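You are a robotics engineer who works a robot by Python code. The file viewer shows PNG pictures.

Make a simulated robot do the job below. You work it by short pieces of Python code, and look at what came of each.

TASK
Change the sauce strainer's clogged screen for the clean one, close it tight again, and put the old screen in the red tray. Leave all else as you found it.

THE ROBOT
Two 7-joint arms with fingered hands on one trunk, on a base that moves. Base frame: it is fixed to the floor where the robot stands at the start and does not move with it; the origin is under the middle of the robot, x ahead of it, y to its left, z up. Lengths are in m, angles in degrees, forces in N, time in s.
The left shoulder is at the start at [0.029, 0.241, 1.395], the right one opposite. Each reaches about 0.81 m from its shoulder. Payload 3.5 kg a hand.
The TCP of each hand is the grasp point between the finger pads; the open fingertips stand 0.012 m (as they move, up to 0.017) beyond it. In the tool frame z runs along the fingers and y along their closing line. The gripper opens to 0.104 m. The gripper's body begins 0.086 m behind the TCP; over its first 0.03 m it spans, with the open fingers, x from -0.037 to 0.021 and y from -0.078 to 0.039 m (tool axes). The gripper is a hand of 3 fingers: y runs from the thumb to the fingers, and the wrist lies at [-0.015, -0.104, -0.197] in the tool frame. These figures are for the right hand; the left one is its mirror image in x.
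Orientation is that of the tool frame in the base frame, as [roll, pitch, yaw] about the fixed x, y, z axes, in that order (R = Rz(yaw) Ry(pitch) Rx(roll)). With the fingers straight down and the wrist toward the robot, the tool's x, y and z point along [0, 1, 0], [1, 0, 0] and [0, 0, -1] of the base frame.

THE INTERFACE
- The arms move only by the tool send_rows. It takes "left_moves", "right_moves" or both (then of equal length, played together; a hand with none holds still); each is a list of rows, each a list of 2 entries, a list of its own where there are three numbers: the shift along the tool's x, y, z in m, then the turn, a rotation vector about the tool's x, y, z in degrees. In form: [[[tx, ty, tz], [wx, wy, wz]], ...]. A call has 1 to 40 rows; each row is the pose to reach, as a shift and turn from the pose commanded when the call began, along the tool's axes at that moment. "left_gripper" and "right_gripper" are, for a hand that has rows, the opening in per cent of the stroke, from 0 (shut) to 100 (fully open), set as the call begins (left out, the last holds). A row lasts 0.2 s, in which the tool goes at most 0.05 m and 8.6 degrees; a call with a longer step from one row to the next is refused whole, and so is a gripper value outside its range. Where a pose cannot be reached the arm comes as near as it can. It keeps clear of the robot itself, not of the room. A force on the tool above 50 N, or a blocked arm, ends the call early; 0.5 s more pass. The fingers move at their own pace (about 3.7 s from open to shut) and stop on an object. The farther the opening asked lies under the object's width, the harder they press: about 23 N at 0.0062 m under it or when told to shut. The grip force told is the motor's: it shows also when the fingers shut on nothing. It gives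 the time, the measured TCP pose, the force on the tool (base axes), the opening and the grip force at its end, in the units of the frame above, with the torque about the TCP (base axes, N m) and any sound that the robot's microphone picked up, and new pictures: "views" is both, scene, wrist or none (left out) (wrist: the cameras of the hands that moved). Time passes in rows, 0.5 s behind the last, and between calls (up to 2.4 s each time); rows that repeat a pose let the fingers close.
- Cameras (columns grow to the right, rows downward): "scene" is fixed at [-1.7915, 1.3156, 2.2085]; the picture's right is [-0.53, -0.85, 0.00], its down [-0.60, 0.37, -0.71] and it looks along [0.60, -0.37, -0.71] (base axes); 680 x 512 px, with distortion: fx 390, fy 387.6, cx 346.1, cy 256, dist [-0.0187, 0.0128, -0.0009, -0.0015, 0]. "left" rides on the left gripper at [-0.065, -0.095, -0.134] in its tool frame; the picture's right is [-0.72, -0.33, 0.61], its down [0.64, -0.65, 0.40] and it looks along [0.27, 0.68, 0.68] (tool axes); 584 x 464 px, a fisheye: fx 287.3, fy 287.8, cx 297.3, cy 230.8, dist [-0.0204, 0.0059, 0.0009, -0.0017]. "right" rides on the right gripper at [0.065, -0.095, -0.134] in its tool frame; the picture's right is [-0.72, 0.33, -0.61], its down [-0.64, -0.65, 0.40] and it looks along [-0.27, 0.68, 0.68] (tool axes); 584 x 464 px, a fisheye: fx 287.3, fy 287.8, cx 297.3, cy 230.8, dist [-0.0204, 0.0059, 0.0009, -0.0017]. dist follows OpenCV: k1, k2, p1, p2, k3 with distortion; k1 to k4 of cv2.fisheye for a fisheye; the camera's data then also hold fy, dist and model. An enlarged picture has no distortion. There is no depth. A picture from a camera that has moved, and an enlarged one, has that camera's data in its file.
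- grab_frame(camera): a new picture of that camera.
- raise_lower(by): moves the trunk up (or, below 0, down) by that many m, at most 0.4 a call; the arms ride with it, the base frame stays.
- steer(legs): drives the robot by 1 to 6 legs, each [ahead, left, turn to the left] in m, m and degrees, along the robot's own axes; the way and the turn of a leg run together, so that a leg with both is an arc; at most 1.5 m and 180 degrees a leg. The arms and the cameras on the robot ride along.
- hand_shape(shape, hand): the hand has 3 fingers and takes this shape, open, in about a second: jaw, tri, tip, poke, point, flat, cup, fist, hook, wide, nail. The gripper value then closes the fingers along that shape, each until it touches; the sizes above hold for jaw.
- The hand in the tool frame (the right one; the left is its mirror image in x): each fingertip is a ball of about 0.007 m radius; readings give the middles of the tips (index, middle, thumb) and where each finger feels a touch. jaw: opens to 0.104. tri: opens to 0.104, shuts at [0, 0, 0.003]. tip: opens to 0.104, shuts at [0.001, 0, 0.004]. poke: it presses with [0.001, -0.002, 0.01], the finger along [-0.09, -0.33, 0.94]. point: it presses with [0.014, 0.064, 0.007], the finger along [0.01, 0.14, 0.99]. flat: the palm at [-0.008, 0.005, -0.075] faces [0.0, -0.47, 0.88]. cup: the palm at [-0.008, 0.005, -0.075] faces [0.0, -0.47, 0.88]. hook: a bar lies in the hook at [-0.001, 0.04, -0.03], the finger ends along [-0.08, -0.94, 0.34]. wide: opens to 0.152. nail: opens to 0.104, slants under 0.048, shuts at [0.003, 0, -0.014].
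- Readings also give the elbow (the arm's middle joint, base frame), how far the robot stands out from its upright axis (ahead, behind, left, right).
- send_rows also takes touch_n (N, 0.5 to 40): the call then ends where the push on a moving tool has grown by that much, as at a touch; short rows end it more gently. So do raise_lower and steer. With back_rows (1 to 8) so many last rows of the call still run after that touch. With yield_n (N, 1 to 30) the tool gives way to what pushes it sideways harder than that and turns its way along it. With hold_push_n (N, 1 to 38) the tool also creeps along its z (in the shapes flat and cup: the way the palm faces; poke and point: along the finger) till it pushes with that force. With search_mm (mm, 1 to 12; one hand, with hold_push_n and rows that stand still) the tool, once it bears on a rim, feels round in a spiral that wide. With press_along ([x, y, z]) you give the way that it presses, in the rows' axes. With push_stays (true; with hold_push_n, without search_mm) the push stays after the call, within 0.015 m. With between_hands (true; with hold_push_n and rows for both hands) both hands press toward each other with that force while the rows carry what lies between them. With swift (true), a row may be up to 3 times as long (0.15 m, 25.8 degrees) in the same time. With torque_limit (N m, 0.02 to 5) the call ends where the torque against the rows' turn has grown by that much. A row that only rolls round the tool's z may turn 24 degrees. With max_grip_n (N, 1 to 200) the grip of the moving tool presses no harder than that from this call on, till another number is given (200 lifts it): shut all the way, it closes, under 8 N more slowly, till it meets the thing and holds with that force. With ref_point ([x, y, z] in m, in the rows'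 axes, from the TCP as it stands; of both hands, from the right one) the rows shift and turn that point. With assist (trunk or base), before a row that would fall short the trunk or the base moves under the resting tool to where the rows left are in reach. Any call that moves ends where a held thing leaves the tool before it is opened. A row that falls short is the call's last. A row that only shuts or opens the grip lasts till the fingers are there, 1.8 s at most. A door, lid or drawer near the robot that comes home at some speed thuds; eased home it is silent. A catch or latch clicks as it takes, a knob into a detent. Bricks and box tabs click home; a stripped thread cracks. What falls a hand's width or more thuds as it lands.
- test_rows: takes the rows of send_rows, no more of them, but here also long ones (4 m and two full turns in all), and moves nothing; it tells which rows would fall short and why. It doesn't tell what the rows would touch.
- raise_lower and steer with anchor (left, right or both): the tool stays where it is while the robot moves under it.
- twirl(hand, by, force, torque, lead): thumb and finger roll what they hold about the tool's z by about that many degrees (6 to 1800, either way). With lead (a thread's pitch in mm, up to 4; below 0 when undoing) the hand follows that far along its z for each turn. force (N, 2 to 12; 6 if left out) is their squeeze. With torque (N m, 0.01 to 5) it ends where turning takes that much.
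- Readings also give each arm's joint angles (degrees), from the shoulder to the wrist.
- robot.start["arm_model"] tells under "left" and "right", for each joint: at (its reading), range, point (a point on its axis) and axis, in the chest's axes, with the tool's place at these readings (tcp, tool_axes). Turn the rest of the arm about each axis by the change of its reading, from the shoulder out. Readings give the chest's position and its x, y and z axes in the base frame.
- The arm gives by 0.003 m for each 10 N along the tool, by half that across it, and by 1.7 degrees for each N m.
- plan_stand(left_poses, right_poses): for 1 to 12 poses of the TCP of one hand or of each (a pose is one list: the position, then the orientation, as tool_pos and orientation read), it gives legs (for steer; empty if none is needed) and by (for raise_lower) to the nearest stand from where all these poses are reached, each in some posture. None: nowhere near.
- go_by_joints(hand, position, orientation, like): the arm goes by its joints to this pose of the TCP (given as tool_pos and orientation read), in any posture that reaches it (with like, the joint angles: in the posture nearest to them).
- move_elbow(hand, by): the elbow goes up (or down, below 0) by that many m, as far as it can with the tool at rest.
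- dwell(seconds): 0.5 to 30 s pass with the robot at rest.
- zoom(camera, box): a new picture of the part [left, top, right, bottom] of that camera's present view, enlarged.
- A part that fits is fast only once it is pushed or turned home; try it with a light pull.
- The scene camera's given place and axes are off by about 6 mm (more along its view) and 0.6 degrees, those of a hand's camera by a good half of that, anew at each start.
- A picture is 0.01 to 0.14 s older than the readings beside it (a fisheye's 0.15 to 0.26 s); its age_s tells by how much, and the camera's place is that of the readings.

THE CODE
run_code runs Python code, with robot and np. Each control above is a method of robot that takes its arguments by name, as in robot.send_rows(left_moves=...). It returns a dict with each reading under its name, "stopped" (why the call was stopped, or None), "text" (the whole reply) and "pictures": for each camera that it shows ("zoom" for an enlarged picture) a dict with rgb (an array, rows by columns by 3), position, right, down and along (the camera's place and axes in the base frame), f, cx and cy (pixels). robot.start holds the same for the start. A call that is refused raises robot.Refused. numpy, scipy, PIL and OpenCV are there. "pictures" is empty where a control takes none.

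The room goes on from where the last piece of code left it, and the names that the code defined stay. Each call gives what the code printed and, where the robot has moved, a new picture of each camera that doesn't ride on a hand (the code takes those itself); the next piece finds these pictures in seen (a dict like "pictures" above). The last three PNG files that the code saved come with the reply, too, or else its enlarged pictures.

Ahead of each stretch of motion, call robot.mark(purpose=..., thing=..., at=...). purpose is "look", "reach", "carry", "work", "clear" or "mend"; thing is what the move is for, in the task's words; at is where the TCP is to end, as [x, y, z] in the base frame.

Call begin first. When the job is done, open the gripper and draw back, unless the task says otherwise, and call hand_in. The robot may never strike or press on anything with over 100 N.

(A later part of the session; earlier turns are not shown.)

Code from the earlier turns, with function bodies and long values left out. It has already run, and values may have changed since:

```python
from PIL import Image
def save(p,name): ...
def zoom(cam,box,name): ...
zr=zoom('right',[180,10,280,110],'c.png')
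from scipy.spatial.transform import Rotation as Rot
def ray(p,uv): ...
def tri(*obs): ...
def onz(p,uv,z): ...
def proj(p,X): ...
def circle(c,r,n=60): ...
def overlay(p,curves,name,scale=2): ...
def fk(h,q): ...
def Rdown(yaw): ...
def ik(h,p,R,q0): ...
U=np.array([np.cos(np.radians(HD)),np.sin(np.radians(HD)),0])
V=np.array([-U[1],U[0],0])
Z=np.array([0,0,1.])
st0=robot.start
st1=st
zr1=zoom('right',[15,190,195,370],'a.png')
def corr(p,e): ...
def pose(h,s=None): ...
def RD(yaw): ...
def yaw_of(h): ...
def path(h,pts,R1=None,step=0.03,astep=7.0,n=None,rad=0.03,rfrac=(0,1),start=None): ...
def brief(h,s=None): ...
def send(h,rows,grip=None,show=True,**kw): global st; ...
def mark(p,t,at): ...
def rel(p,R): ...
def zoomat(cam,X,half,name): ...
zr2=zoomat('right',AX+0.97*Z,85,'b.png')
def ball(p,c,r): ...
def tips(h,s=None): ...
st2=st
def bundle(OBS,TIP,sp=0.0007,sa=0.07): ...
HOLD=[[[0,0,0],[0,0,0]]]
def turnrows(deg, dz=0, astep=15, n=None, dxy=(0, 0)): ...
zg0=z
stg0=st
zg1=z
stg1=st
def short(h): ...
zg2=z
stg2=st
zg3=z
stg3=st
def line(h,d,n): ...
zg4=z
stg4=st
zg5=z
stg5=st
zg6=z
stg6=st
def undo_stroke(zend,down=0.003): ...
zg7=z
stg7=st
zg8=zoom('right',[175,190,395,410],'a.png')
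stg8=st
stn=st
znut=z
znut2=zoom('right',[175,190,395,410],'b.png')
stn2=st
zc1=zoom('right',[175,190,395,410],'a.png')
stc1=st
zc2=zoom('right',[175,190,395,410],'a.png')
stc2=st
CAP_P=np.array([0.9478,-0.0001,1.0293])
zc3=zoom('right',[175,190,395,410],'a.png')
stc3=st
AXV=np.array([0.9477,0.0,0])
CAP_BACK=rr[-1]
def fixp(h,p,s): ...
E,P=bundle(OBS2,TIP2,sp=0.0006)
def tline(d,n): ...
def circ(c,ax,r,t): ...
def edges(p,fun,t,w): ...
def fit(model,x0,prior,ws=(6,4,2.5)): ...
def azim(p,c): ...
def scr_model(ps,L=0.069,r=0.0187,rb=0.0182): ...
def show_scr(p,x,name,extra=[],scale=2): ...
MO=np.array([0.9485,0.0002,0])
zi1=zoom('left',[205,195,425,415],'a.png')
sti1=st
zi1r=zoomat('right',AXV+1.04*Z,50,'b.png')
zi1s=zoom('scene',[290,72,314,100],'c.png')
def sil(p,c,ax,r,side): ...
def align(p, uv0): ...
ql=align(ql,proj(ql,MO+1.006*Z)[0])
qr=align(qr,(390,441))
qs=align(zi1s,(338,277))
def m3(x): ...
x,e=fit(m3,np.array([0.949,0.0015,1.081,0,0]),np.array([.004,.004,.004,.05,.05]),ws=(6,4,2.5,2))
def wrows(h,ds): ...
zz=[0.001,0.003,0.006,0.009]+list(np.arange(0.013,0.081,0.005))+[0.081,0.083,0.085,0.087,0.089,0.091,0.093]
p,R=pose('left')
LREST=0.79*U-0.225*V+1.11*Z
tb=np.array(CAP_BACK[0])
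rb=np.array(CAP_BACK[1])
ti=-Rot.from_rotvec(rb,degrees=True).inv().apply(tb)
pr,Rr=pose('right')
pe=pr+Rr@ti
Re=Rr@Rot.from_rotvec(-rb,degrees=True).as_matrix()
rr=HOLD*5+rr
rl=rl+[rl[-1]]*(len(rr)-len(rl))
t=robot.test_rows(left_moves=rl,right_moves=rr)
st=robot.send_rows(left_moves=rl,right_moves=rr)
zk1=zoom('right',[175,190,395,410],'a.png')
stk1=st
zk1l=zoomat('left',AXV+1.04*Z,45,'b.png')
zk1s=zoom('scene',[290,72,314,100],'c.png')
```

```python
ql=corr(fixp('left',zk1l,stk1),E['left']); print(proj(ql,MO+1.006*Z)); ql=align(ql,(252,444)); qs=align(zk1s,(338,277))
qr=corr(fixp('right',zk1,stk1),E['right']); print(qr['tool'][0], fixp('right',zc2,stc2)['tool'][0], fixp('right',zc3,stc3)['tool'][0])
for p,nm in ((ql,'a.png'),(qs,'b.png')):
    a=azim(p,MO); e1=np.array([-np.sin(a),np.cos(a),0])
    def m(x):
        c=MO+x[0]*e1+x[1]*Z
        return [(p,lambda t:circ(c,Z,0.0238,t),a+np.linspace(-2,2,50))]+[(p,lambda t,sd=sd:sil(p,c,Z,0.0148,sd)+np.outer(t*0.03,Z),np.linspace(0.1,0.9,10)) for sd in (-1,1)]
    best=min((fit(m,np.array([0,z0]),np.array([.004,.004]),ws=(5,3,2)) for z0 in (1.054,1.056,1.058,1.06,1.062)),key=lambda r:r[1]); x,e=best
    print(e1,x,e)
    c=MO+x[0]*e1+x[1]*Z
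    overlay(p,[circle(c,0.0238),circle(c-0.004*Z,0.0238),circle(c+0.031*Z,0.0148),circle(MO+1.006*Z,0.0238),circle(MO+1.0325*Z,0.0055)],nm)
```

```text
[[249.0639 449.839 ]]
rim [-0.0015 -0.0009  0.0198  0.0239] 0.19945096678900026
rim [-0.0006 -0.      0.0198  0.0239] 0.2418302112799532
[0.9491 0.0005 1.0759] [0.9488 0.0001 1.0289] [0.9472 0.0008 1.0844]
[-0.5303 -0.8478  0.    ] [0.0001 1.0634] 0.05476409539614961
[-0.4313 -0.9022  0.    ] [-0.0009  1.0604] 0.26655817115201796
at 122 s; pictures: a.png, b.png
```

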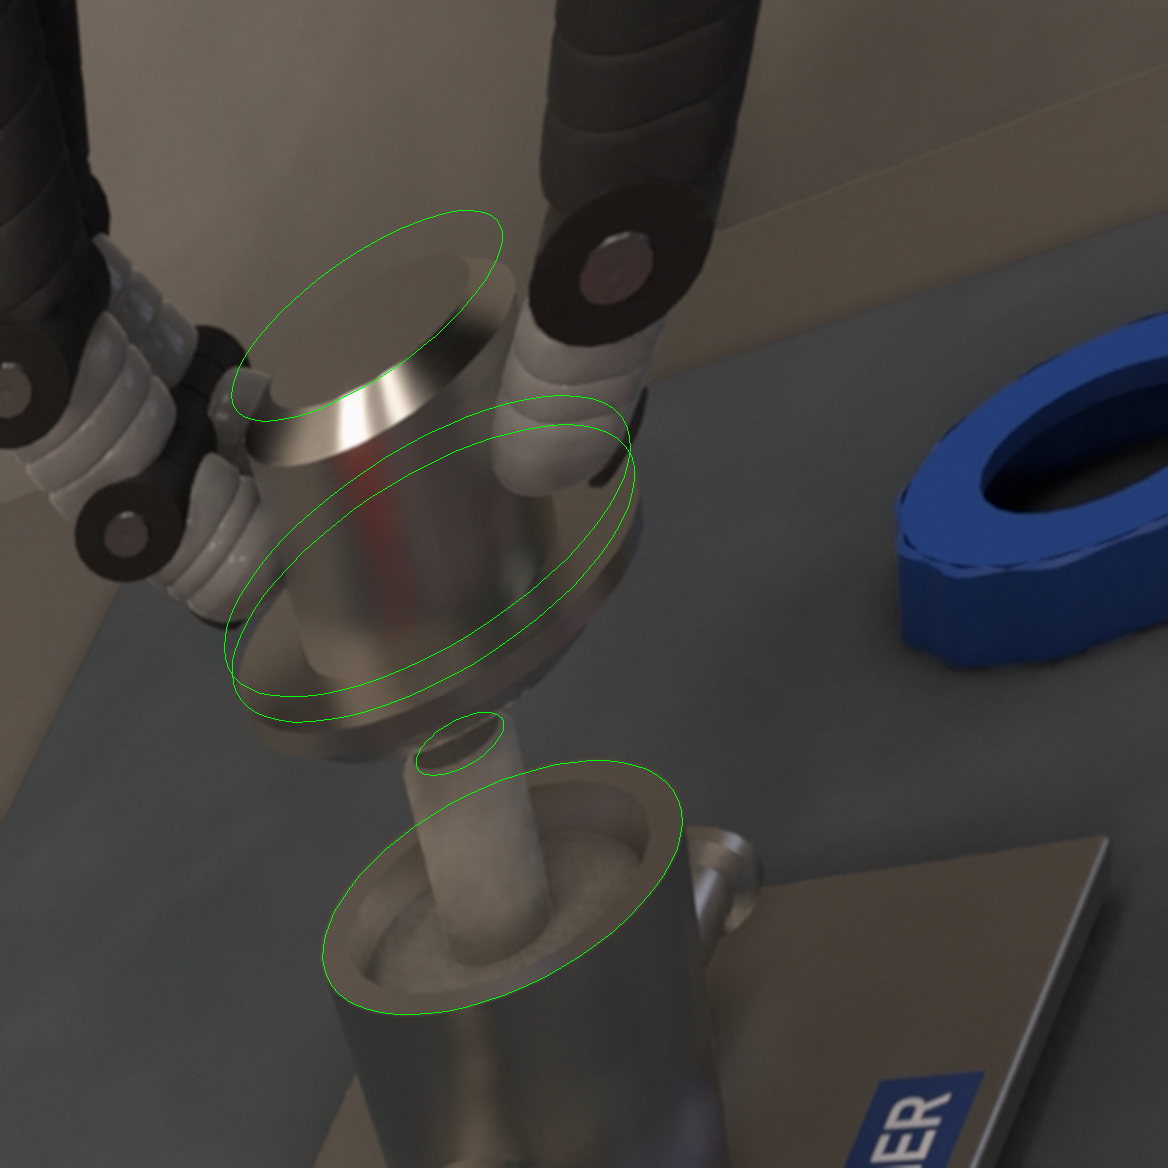

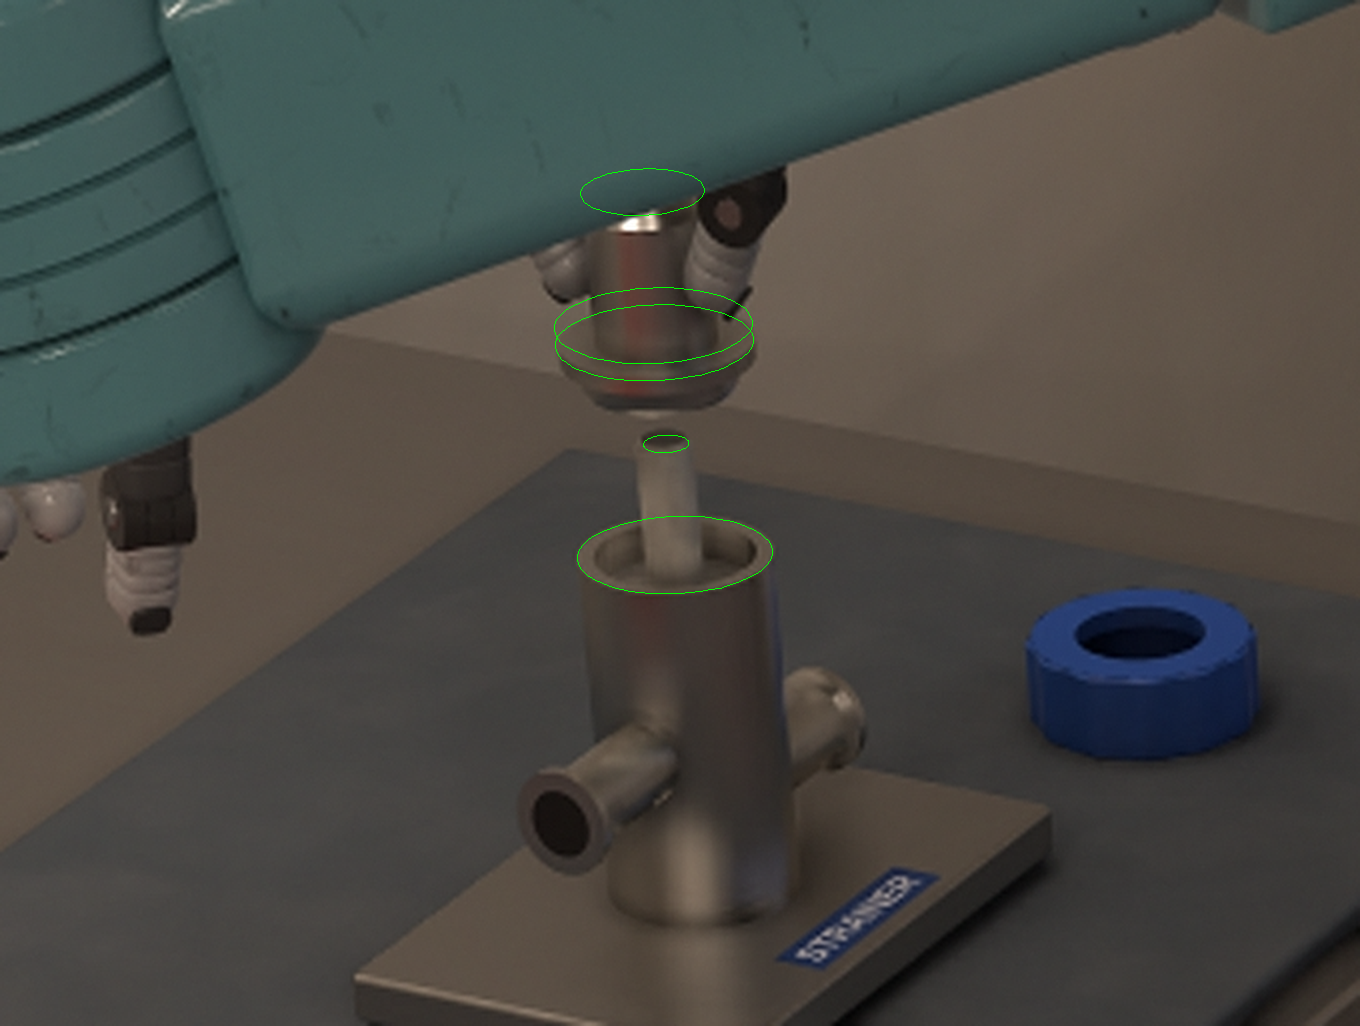

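```python
zz=[0.003,0.007,0.011,0.015,0.02,0.025,0.03,0.034,0.037,0.04,0.042,0.044,0.046,0.048,0.05,0.052,0.054,0.056]
send('right',wrows('right',[[-0.0004,-0.0003,-z] for z in zz]),touch_n=8)
zk2=zoom('right',[175,190,395,410],'a.png'); stk2=st
zk2l=zoomat('left',AXV+1.02*Z,45,'b.png')
zk2s=zoom('scene',[286,77,318,109],'c.png');
```

```text
t 126.2 stopped stopped in row 18 (right hand): the force on the tool changed by as much as was asked; the commanded pose now lies on the row's line, as far along as the tool got
   right_tool_pos: [0.9505, -0.0001, 1.0291]
   right_orientation: [179.7, -0.3, 121.3]
   right_contact_force: [-0.2, 0.2, -0.3]
   right_moment: [0.0, 0.01, 0.0]
   right_finger_gap: 0.0212
   right_grip_force: 15.2
   right_shape: jaw
   right_fingertips: [[0.0065, 0.0168, 0.0044], [-0.011, 0.0158, 0.0033], [0.0017, -0.0194, 0.0035]]
   right_touch: [[0.0049, 0.0133, 0.0041], [-0.0083, 0.0128, 0.0039], [0.0004, -0.0151, 0.0031]]
   right_joint angles: [36.2, 29.3, -50.6, 104.9, 16.2, -80.3, 52.6]
   right_elbow: [0.8227, -0.3423, 1.1816]
   right joints allow a turn about the tool's z of: [60.0, -150.0]
   stopped in row 18 (right hand): the force on the tool changed by as much as was asked; the commanded pose now lies on the row's line, as far along as the tool got
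at 126 s; pictures: scene, a.png, b.png, c.png
```

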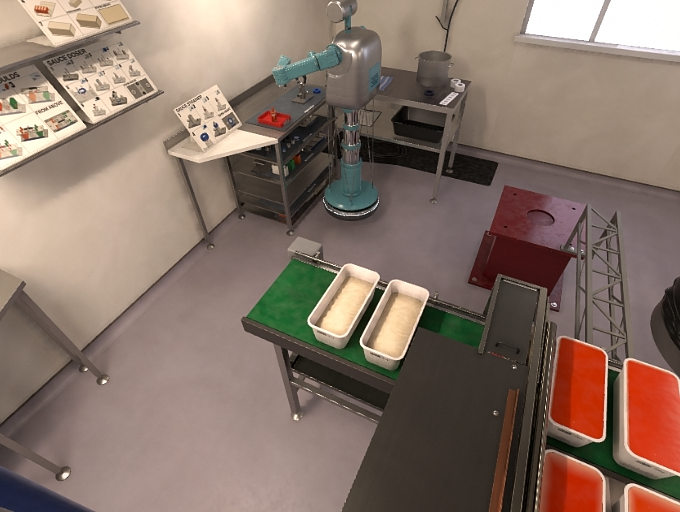

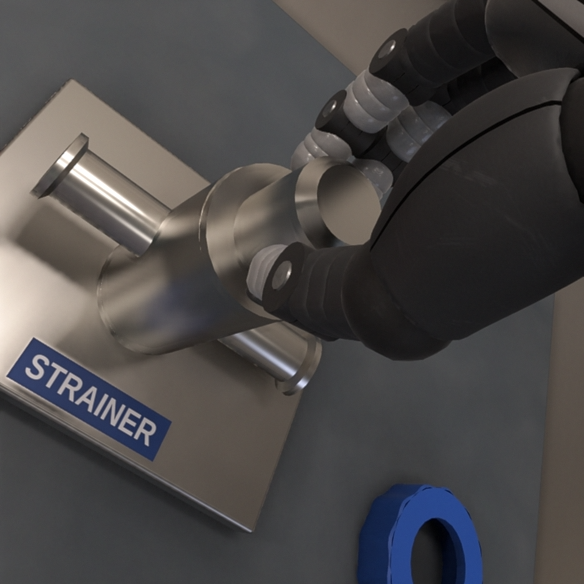

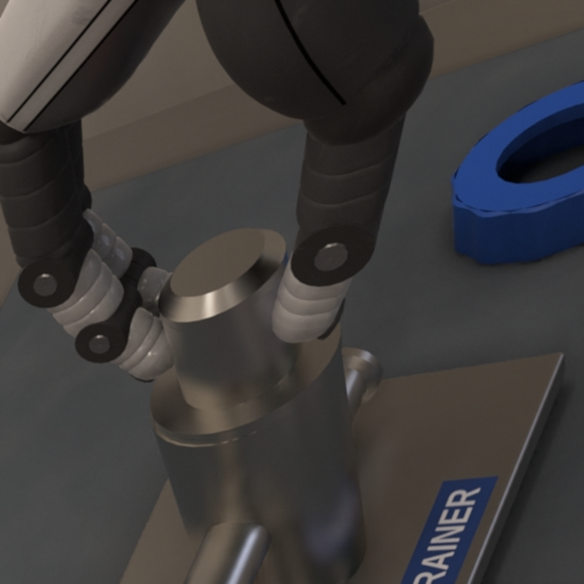

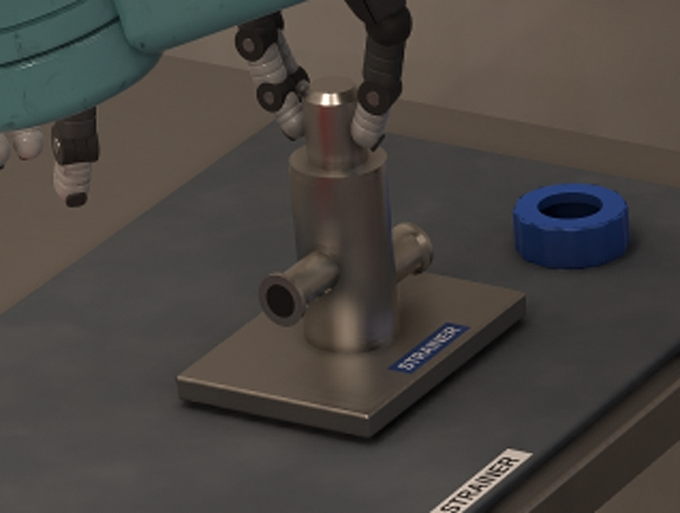

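```python
tp,tR=fixp('right',zk2,stk2)['tool']
NUT_P=0.5*(fixp('right',znut,stn)['tool'][0]+fixp('right',znut2,stn2)['tool'][0]); print(tp,NUT_P)
mark('clear',"strainer's cap",tp+0.04*Z)
send('right',HOLD,grip=45,show=False,max_grip_n=200); short('right')
mark('reach',"strainer's blue nut",NUT_P)
rows=path('right',[tp*[1,1,0]+1.095*Z,NUT_P*[1,1,0]+1.085*Z,NUT_P],RD(30),step=0.03,rad=0.06,rfrac=(0.15,0.8),start=(tp,tR))
t=robot.test_rows(right_moves=rows); assert 'every row' in t['text'],t['text']
send('right',rows,grip=71,show=False); short('right')
znut3=zoom('right',[175,190,395,410],'a.png'); stn3_=st
zk3l=zoomat('left',AXV+1.02*Z,45,'b.png')
zk3s=zoom('scene',[286,77,318,109],'c.png');
```

```text
[ 0.9498 -0.0004  1.0288] [ 1.0124 -0.1592  0.9253]
t 127.6 None pos [0.9482, -0.0003, 1.0288] rp [179.7, -0.3] yaw -0.2 F [0.1, -0.1, -0.6] [0.31, 0.07, 0.55] M [0.0, 0.01, 0.0] gap 0.0448 0.1 []
t 131.1 None pos [1.0108, -0.1584, 0.9265] rp [-180.0, 0.0] yaw 29.8 F [0.1, 0.5, -0.6] None M [-0.03, -0.01, 0.04] gap 0.0751 0.1 []
at 131 s; pictures: scene, a.png, b.png, c.png
```

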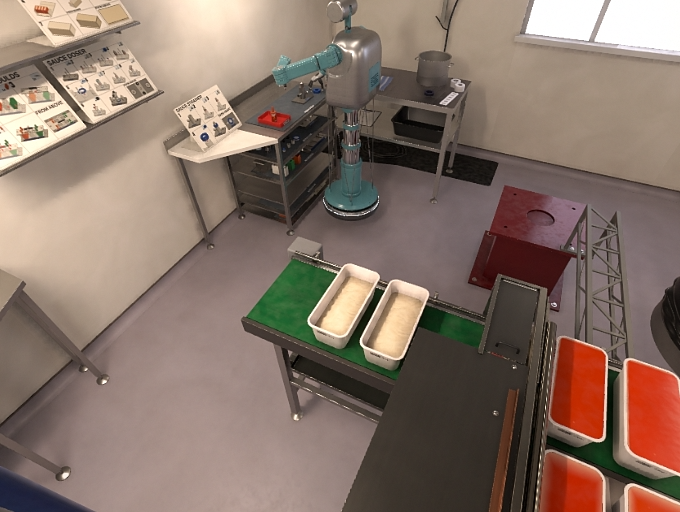

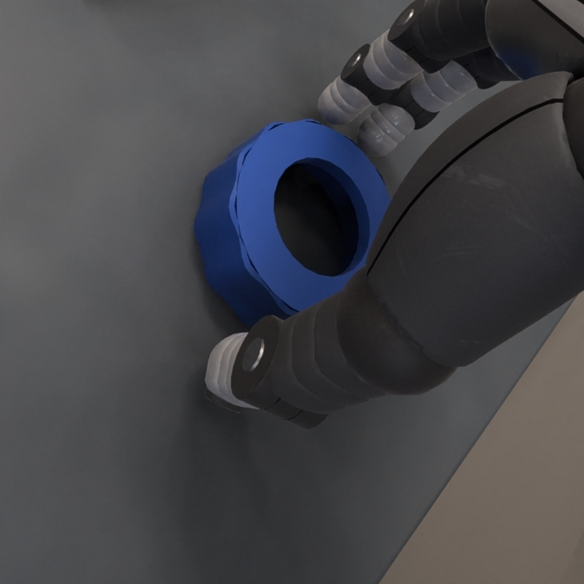

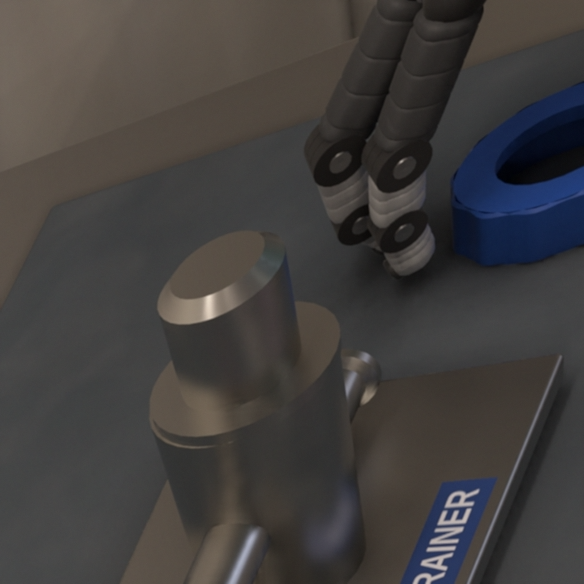

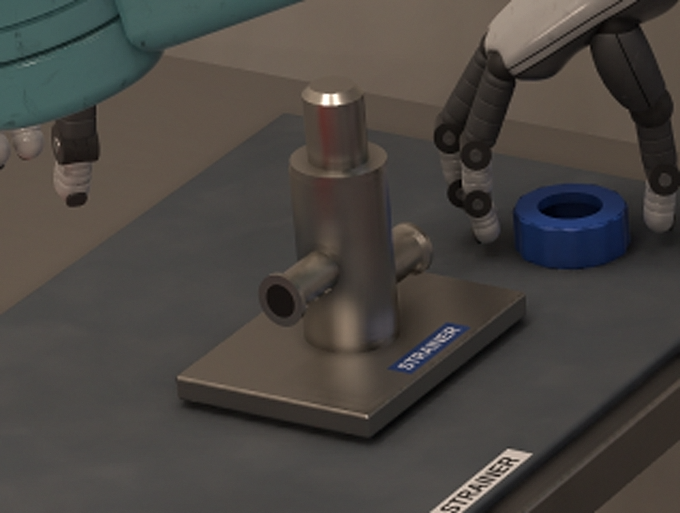

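```python
r=[[-0.0017,0,0.0008],[0,0,0]]
send('right',[r]*5,grip=30)
znut4=zoom('right',[175,190,395,410],'a.png'); stn4=st
```

```text
t 132.4 stopped None
   right_tool_pos: [1.0121, -0.1592, 0.9253]
   right_orientation: [-180.0, 0.0, 151.3]
   right_contact_force: [-0.3, 0.7, 0.0]
   right_mean force: [0.02, 0.01, -0.07]
   right_moment: [-0.01, 0.0, -0.03]
   right_finger_gap: 0.0476
   right_grip_force: 22.8
   right_shape: jaw
   right_fingertips: [[0.0057, 0.032, 0.0038], [-0.0125, 0.0317, 0.0035], [0.001, -0.0335, 0.0028]]
   right_touch: [[0.0051, 0.0278, 0.0041], [-0.0101, 0.0275, 0.0039], [0.0008, -0.029, 0.0029]]
   right_joint angles: [23.1, 51.6, -44.3, 86.7, 59.7, -37.2, -8.9]
   right_elbow: [0.8048, -0.4617, 1.2155]
   right joints allow a turn about the tool's z of: [180.0, -80.0]
at 132 s; pictures: scene, a.png
```

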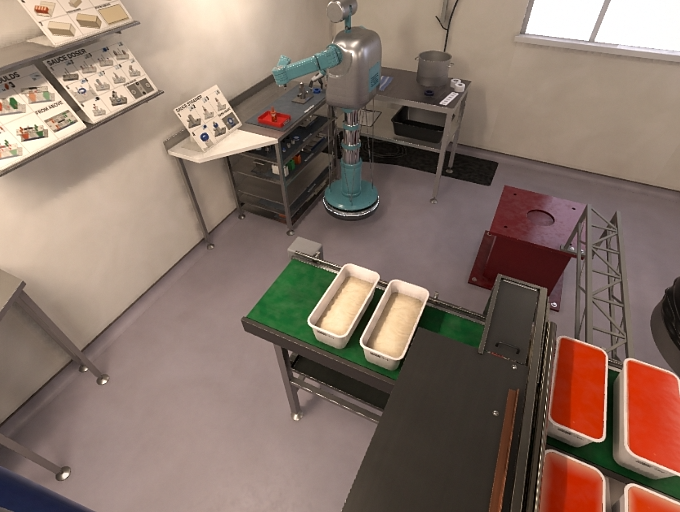

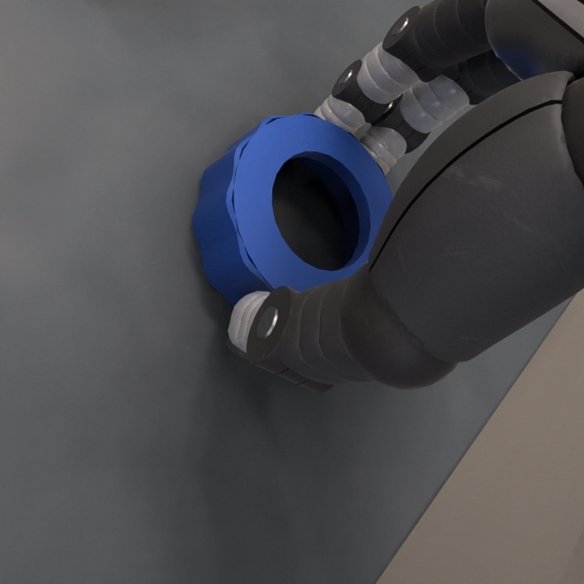

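```python
tp,tR=fixp('right',znut4,stn4)['tool']
NA=np.array([0.9496,0.0012,0])
mark('carry',"strainer's blue nut",NA+1.021*Z)
rows=path('right',[tp*[1,1,0]+1.095*Z,NA+1.092*Z,NA+1.068*Z],RD(135),step=0.03,astep=8,rad=0.06,rfrac=(0.08,0.92),start=(tp,tR))
t=robot.test_rows(right_moves=rows); print(len(rows),t['text']); assert 'every row' in t['text']
send('right',rows)
zt1=zoom('right',[175,190,395,410],'a.png'); stt1=st
zt1l=zoomat('left',AXV+1.04*Z,45,'b.png')
zt1s=zoom('scene',[290,72,314,100],'c.png');
```

```text
20 every row is in reach
right fingertips at the last pose, as now bent (base frame): [[0.918, 0.003, 1.063], [0.923, 0.02, 1.063], [0.983, -0.006, 1.064]]
t 136.7 stopped None
   right_tool_pos: [0.9509, 0.0012, 1.0662]
   right_orientation: [-179.5, -0.3, -103.5]
   right_contact_force: [0.4, 0.1, -0.5]
   right_moment: [-0.02, 0.0, 0.0]
   right_finger_gap: 0.0467
   right_grip_force: 22.9
   right_shape: jaw
   right_fingertips: [[0.0057, 0.032, 0.0038], [-0.0125, 0.0317, 0.0035], [-0.0008, -0.0343, 0.0025]]
   right_touch: [[0.0052, 0.0283, 0.0044], [-0.0089, 0.0273, 0.0035], [0.0002, -0.0289, 0.003]]
   right_joint angles: [66.9, 14.3, -57.6, 43.2, 89.7, -102.5, -108.9]
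   right_elbow: [0.8729, -0.2194, 1.2839]
   right joints allow a turn about the tool's z of: [180.0, -20.0]
at 137 s; pictures: scene, a.png, b.png, c.png
```

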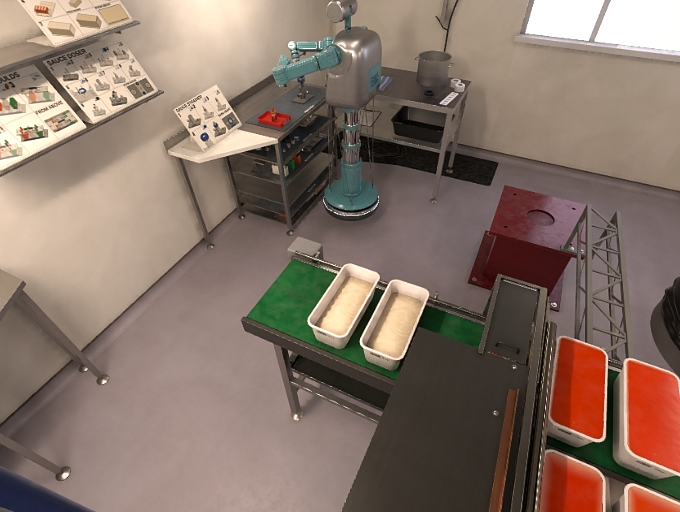

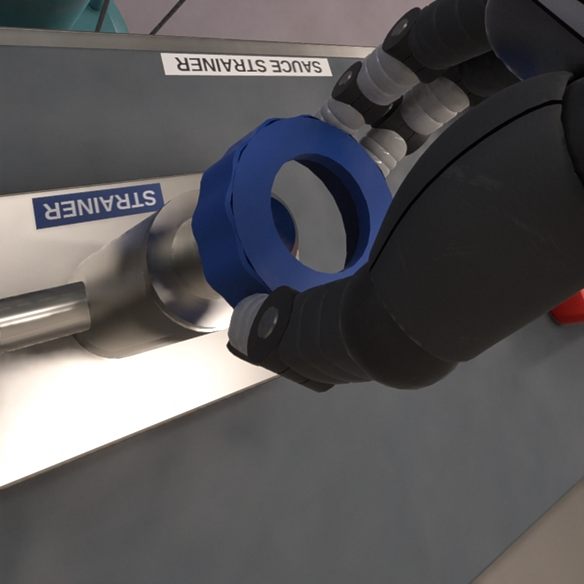

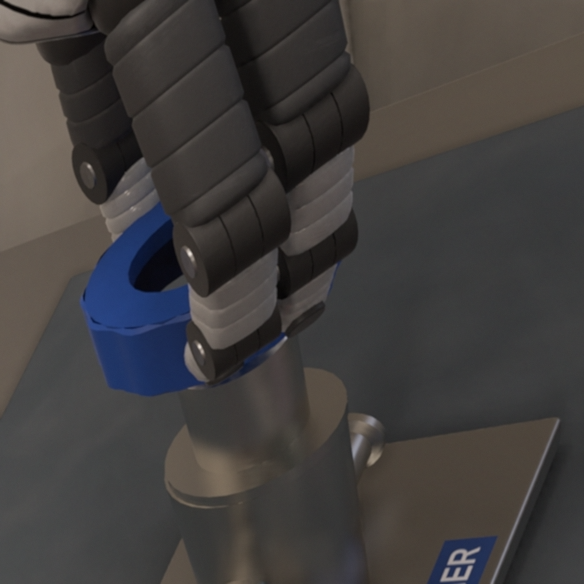

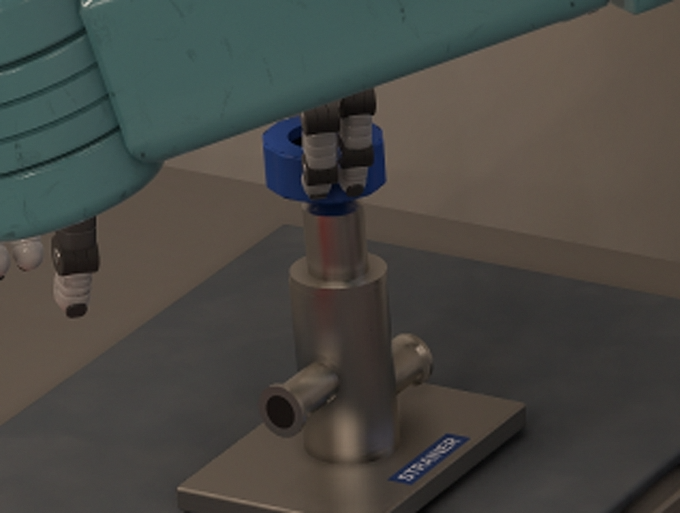

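```python
Ms=[]
for p,s in ((zr,st0),(zr1,st1),(zr2,st2),(zg0,stg0),(zg1,stg1),(zg2,stg2),(zg3,stg3),(zg4,stg4),(zg5,stg5),(zg6,stg6),(zg7,stg7),(zg8,stg8),(znut,stn),(zc1,stc1),(zc3,stc3)):
    Ms.append(pose('right',s)[1].T@np.stack([p['right'],p['down'],p['along']],1))
MR=Rot.from_matrix(np.array(Ms)).mean().as_matrix()
def bestR(p,s): return Rot.from_matrix(np.array([pose('right',s)[1],np.stack([p['right'],p['down'],p['along']],1)@MR.T])).mean().as_matrix()
Rb=bestR(zt1,stt1); tp=fixp('right',zt1,stt1)['tool'][0]
rv=Rot.from_matrix(Rb.T@RD(135)).as_rotvec(degrees=True); print(tp,rv, Rot.from_matrix(bestR(znut4,stn4).T@RD(30)).as_rotvec(degrees=True))
zz=[0.003,0.007,0.011,0.015,0.019,0.023,0.027,0.031,0.034,0.037,0.039,0.041,0.043,0.045,0.047,0.049,0.051,0.053,0.055]
rows=wrows('right',[[-0.0011,-0.0008,-z] for z in zz])
for r in rows: r[1]=[float(0.6*rv[0]),float(0.6*rv[1]),0]
send('right',rows,touch_n=4)
zt2=zoom('right',[205,190,395,380],'a.png'); stt2=st
zt2l=zoomat('left',AXV+1.02*Z,45,'b.png')
zt2s=zoom('scene',[286,77,318,109],'c.png');
```

```text
[0.9511 0.0007 1.0665] [-0.4413 -0.3113  0.011 ] [ 0.0374  0.0736 -0.2953]
t 140.7 stopped stopped in row 17 (right hand): the force on the tool changed by as much as was asked; the commanded pose now lies on the row's line, as far along as the tool got
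   right_tool_pos: [0.9489, 0.0017, 1.0205]
   right_orientation: [-179.9, -0.1, -103.4]
   right_contact_force: [1.0, -0.5, 2.4]
   right_moment: [-0.03, -0.06, -0.03]
   right_finger_gap: 0.0466
   right_grip_force: 23.2
   right_shape: jaw
   right_fingertips: [[0.0057, 0.032, 0.0038], [-0.0119, 0.0309, 0.0046], [-0.0008, -0.0343, 0.0025]]
   right_touch: [[0.0047, 0.028, 0.0046], [-0.0091, 0.0272, 0.0039], [-0.0008, -0.0287, 0.0025]]
   right_joint angles: [65.1, 10.1, -58.3, 32.6, 87.2, -98.7, -116.8]
   right_elbow: [0.8613, -0.2002, 1.2768]
   right joints allow a turn about the tool's z of: [220.0, -10.0]
   stopped in row 17 (right hand): the force on the tool changed by as much as was asked; the commanded pose now lies on the row's line, as far along as the tool got
at 141 s; pictures: scene, a.png, b.png, c.png
```

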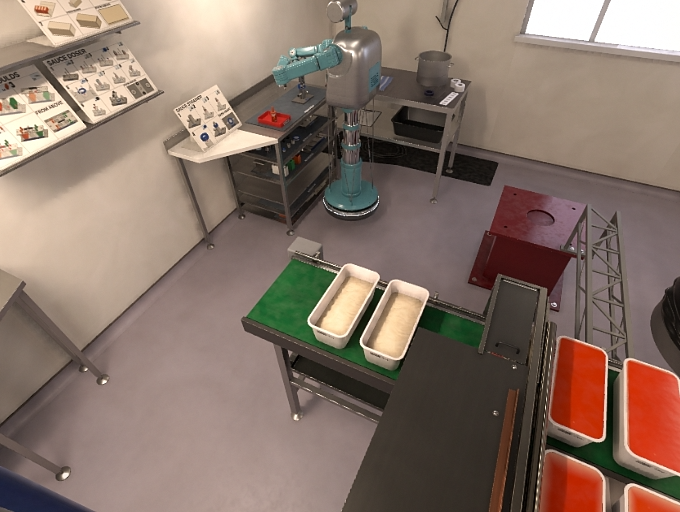

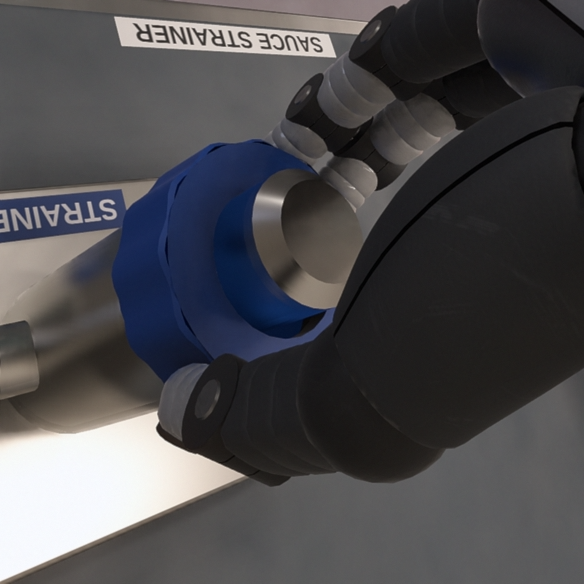

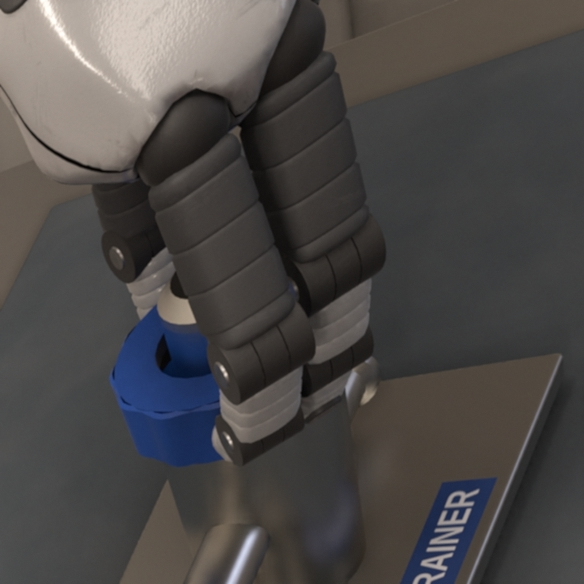

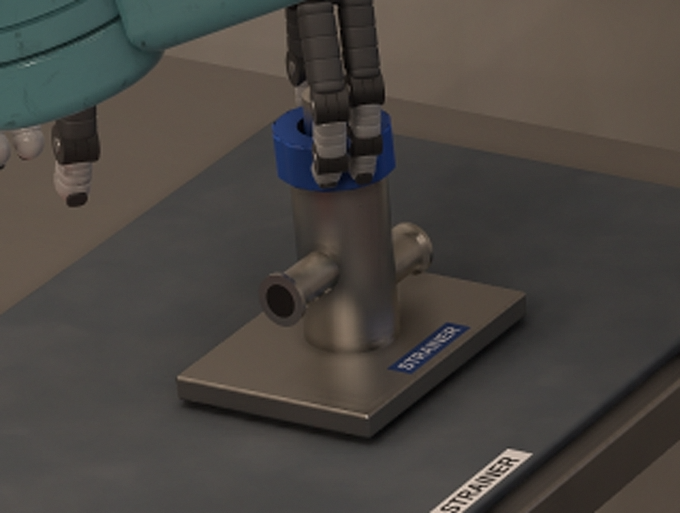

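```python
ims=[Image.fromarray(np.clip((p['rgb']/255.)**0.7*255,0,255).astype(np.uint8)).crop((90,120,390,400)).resize((600,560),Image.LANCZOS) for p in (zg6,zg7,zt2)]
W=Image.new('RGB',(1800,560))
for i,im in enumerate(ims): W.paste(im,(600*i,0))
W.save('a.png')
zz1=zoomat('left',AXV+1.02*Z,28,'b.png')
zz2=zoom('scene',[296,81,308,93],'c.png')
```

```text
at 141 s; pictures: a.png, b.png, c.png
```

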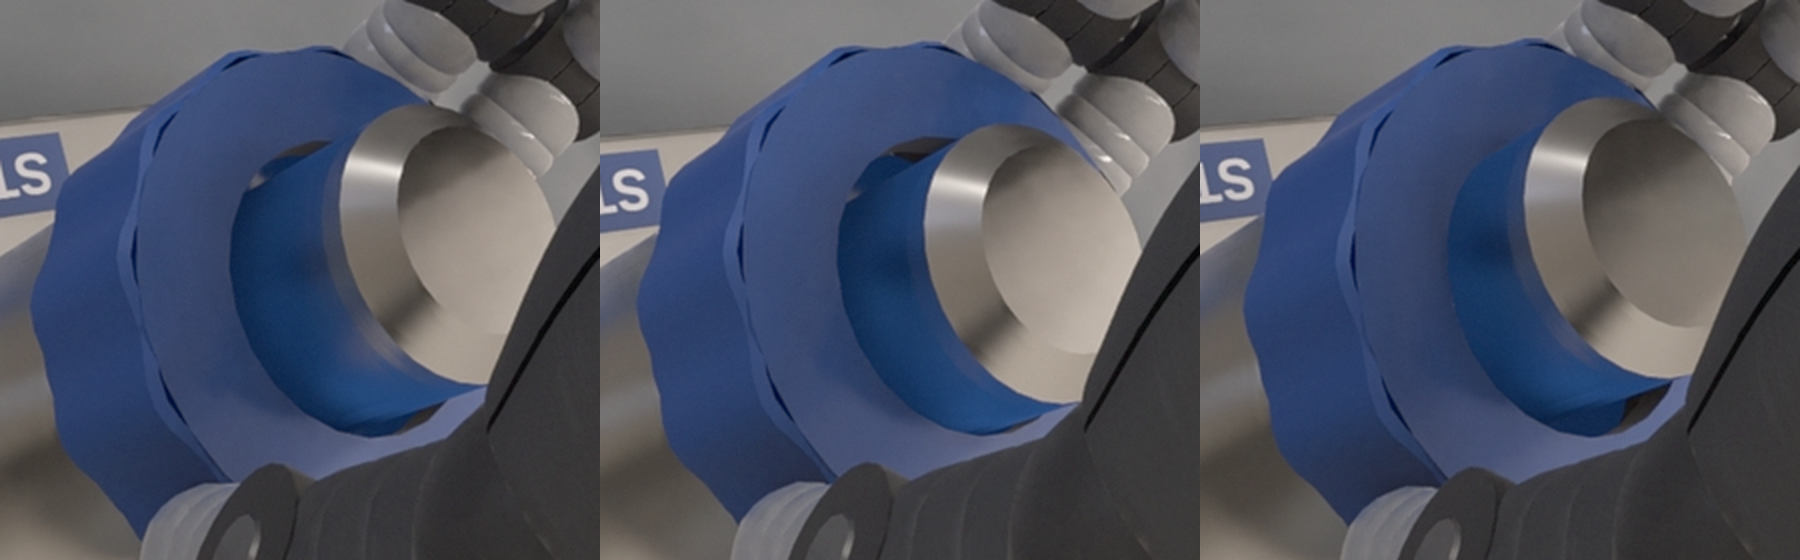

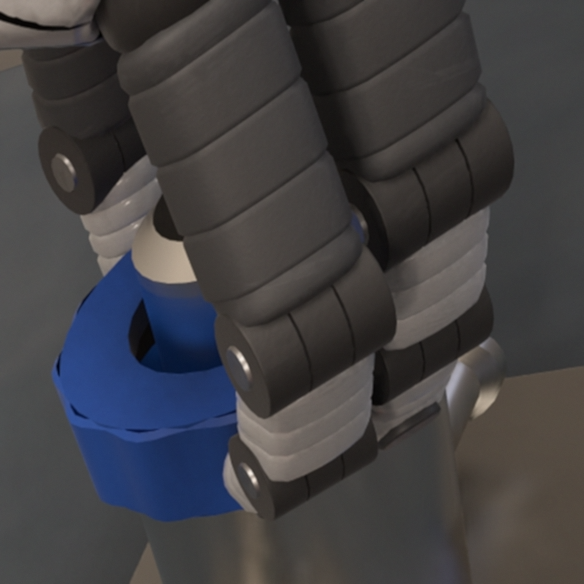

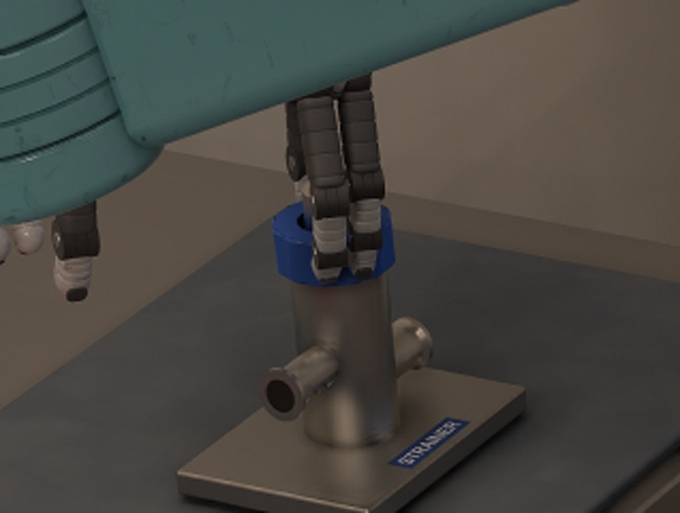

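```python
mark('work',"strainer's blue nut",NA+1.02*Z)
send('right',wrows('right',[[0,-0.0006,0],[-0.0001,-0.0012,-0.0002],[-0.0001,-0.0012,-0.0008],[-0.0001,-0.0012,-0.0012]]))
zt3=zoom('right',[205,190,395,380],'a.png'); stt3=st
def strip(ps,name):
    ims=[Image.fromarray(np.clip((p['rgb']/255.)**0.7*255,0,255).astype(np.uint8)).crop((90,120,390,400)).resize((600,560),Image.LANCZOS) for p in ps]
    W=Image.new('RGB',(600*len(ps),560))
    for i,im in enumerate(ims): W.paste(im,(600*i,0))
    W.save(name)
strip((zg6,zt2,zt3),'a.png')
zt3l=zoomat('left',AXV+1.02*Z,28,'b.png')
zt3s=zoom('scene',[296,81,308,93],'c.png')
```

```text
t 141.6 stopped None
   right_tool_pos: [0.9496, -0.0001, 1.0202]
   right_orientation: [-180.0, 0.0, -103.4]
   right_contact_force: [-0.2, 0.9, -0.4]
   right_moment: [0.01, -0.04, 0.0]
   right_finger_gap: 0.0464
   right_grip_force: 22.7
   right_shape: jaw
   right_fingertips: [[0.0057, 0.032, 0.0038], [-0.0119, 0.0309, 0.0046], [-0.0008, -0.0343, 0.0025]]
   right_touch: [[0.0051, 0.0286, 0.004], [-0.0082, 0.0264, 0.0043], [-0.0009, -0.029, 0.003]]
   right_joint angles: [64.7, 10.7, -58.2, 33.6, 87.3, -98.7, -116.6]
   right_elbow: [0.8571, -0.2037, 1.2745]
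   right joints allow a turn about the tool's z of: [220.0, -10.0]
at 142 s; pictures: scene, a.png, b.png, c.png
```

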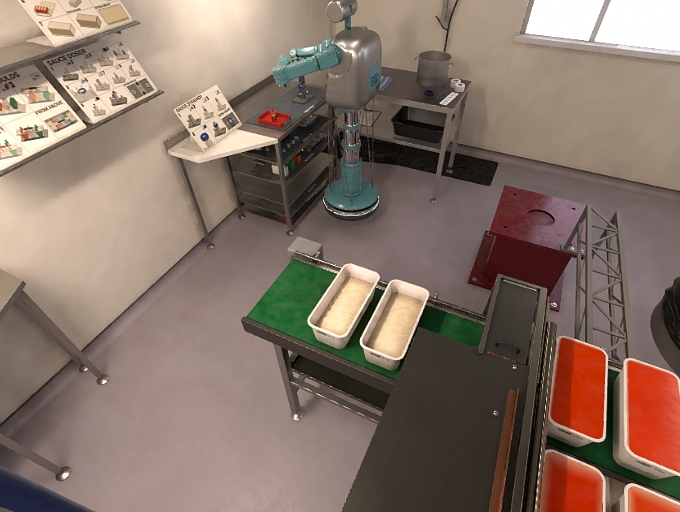

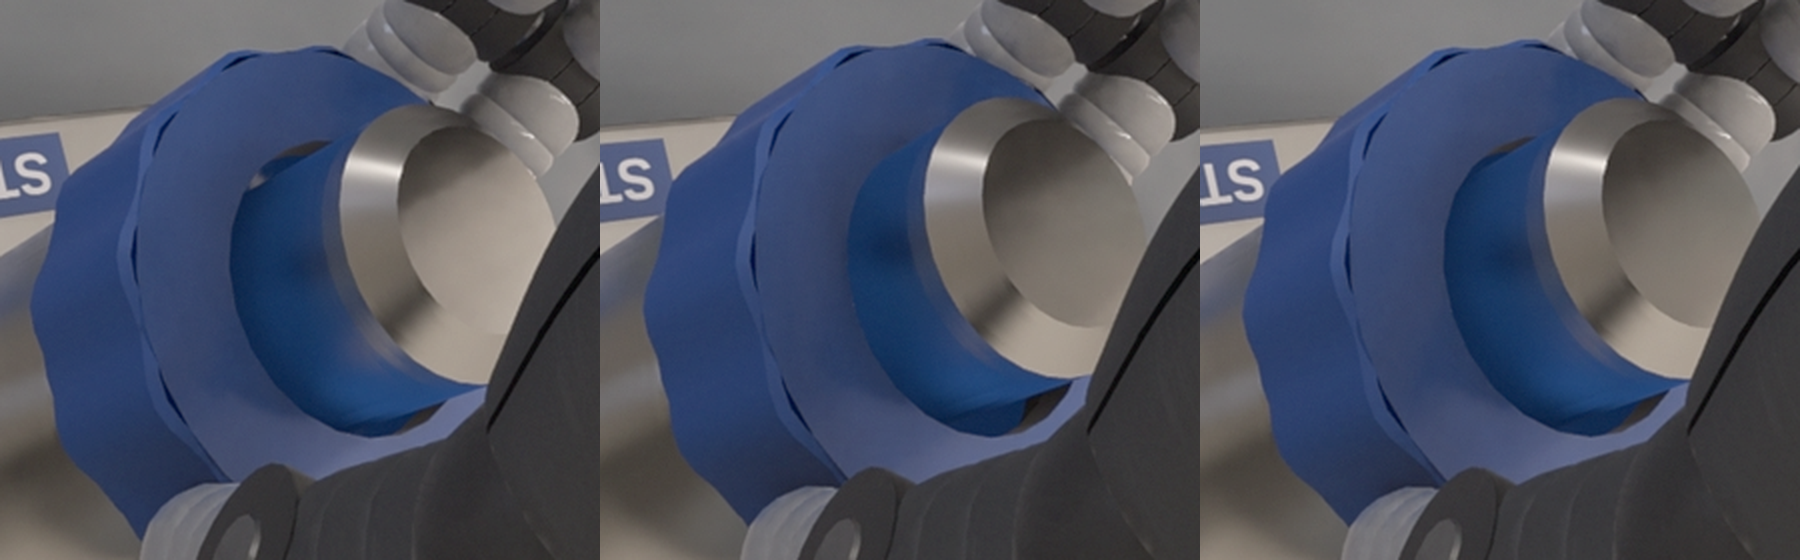

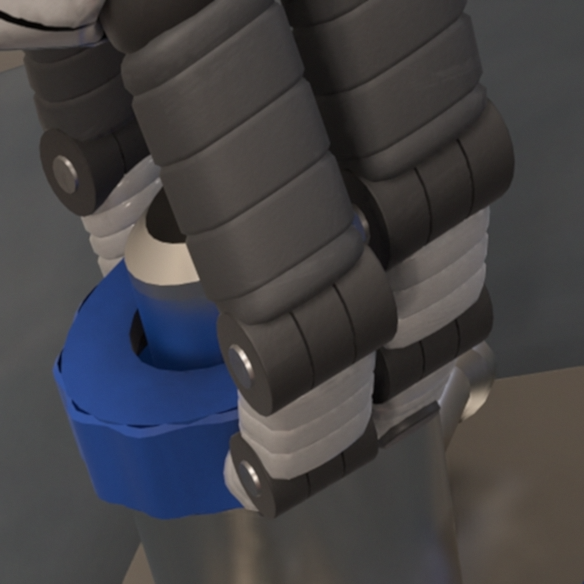

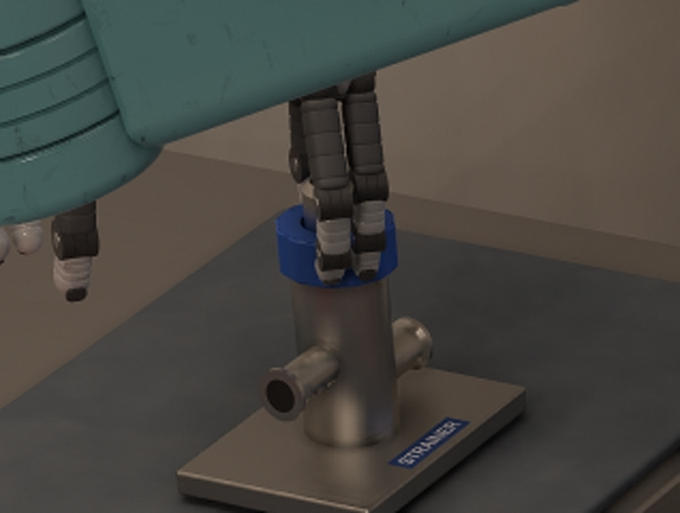

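```python
mark('work',"strainer's blue nut",NA+1.018*Z)
rows=[[[0,0,0],[0,0,a]] for a in (0,0,0,1,4,9,16,25,35,45,54,60)]
send('right',rows,hold_push_n=5,torque_limit=0.3)
zt4=zoom('right',[205,190,395,380],'a.png'); stt4=st
strip((zg6,zt3,zt4),'a.png')
zt4l=zoomat('left',AXV+1.02*Z,40,'b.png')
zt4s=zoom('scene',[296,81,308,93],'c.png')
```

```text
t 144.4 stopped None
   right_tool_pos: [0.9481, 0.0016, 1.0182]
   right_orientation: [179.8, 0.2, -163.2]
   right_contact_force: [1.3, 0.6, 5.6]
   right_moment: [-0.02, 0.01, 0.06]
   right_finger_gap: 0.0462
   right_grip_force: 22.9
   right_shape: jaw
   right_fingertips: [[0.0057, 0.032, 0.0038], [-0.0119, 0.0309, 0.0046], [-0.0008, -0.0343, 0.0025]]
   right_touch: [[0.0063, 0.0282, 0.0038], [-0.0091, 0.0268, 0.0034], [-0.0007, -0.031, 0.0027]]
   right_joint angles: [44.4, 31.3, -47.2, 80.0, 75.9, -67.4, -47.7]
   right_elbow: [0.8484, -0.3347, 1.2121]
   right joints allow a turn about the tool's z of: [160.0, -70.0]
at 144 s; pictures: scene, a.png, b.png, c.png
```

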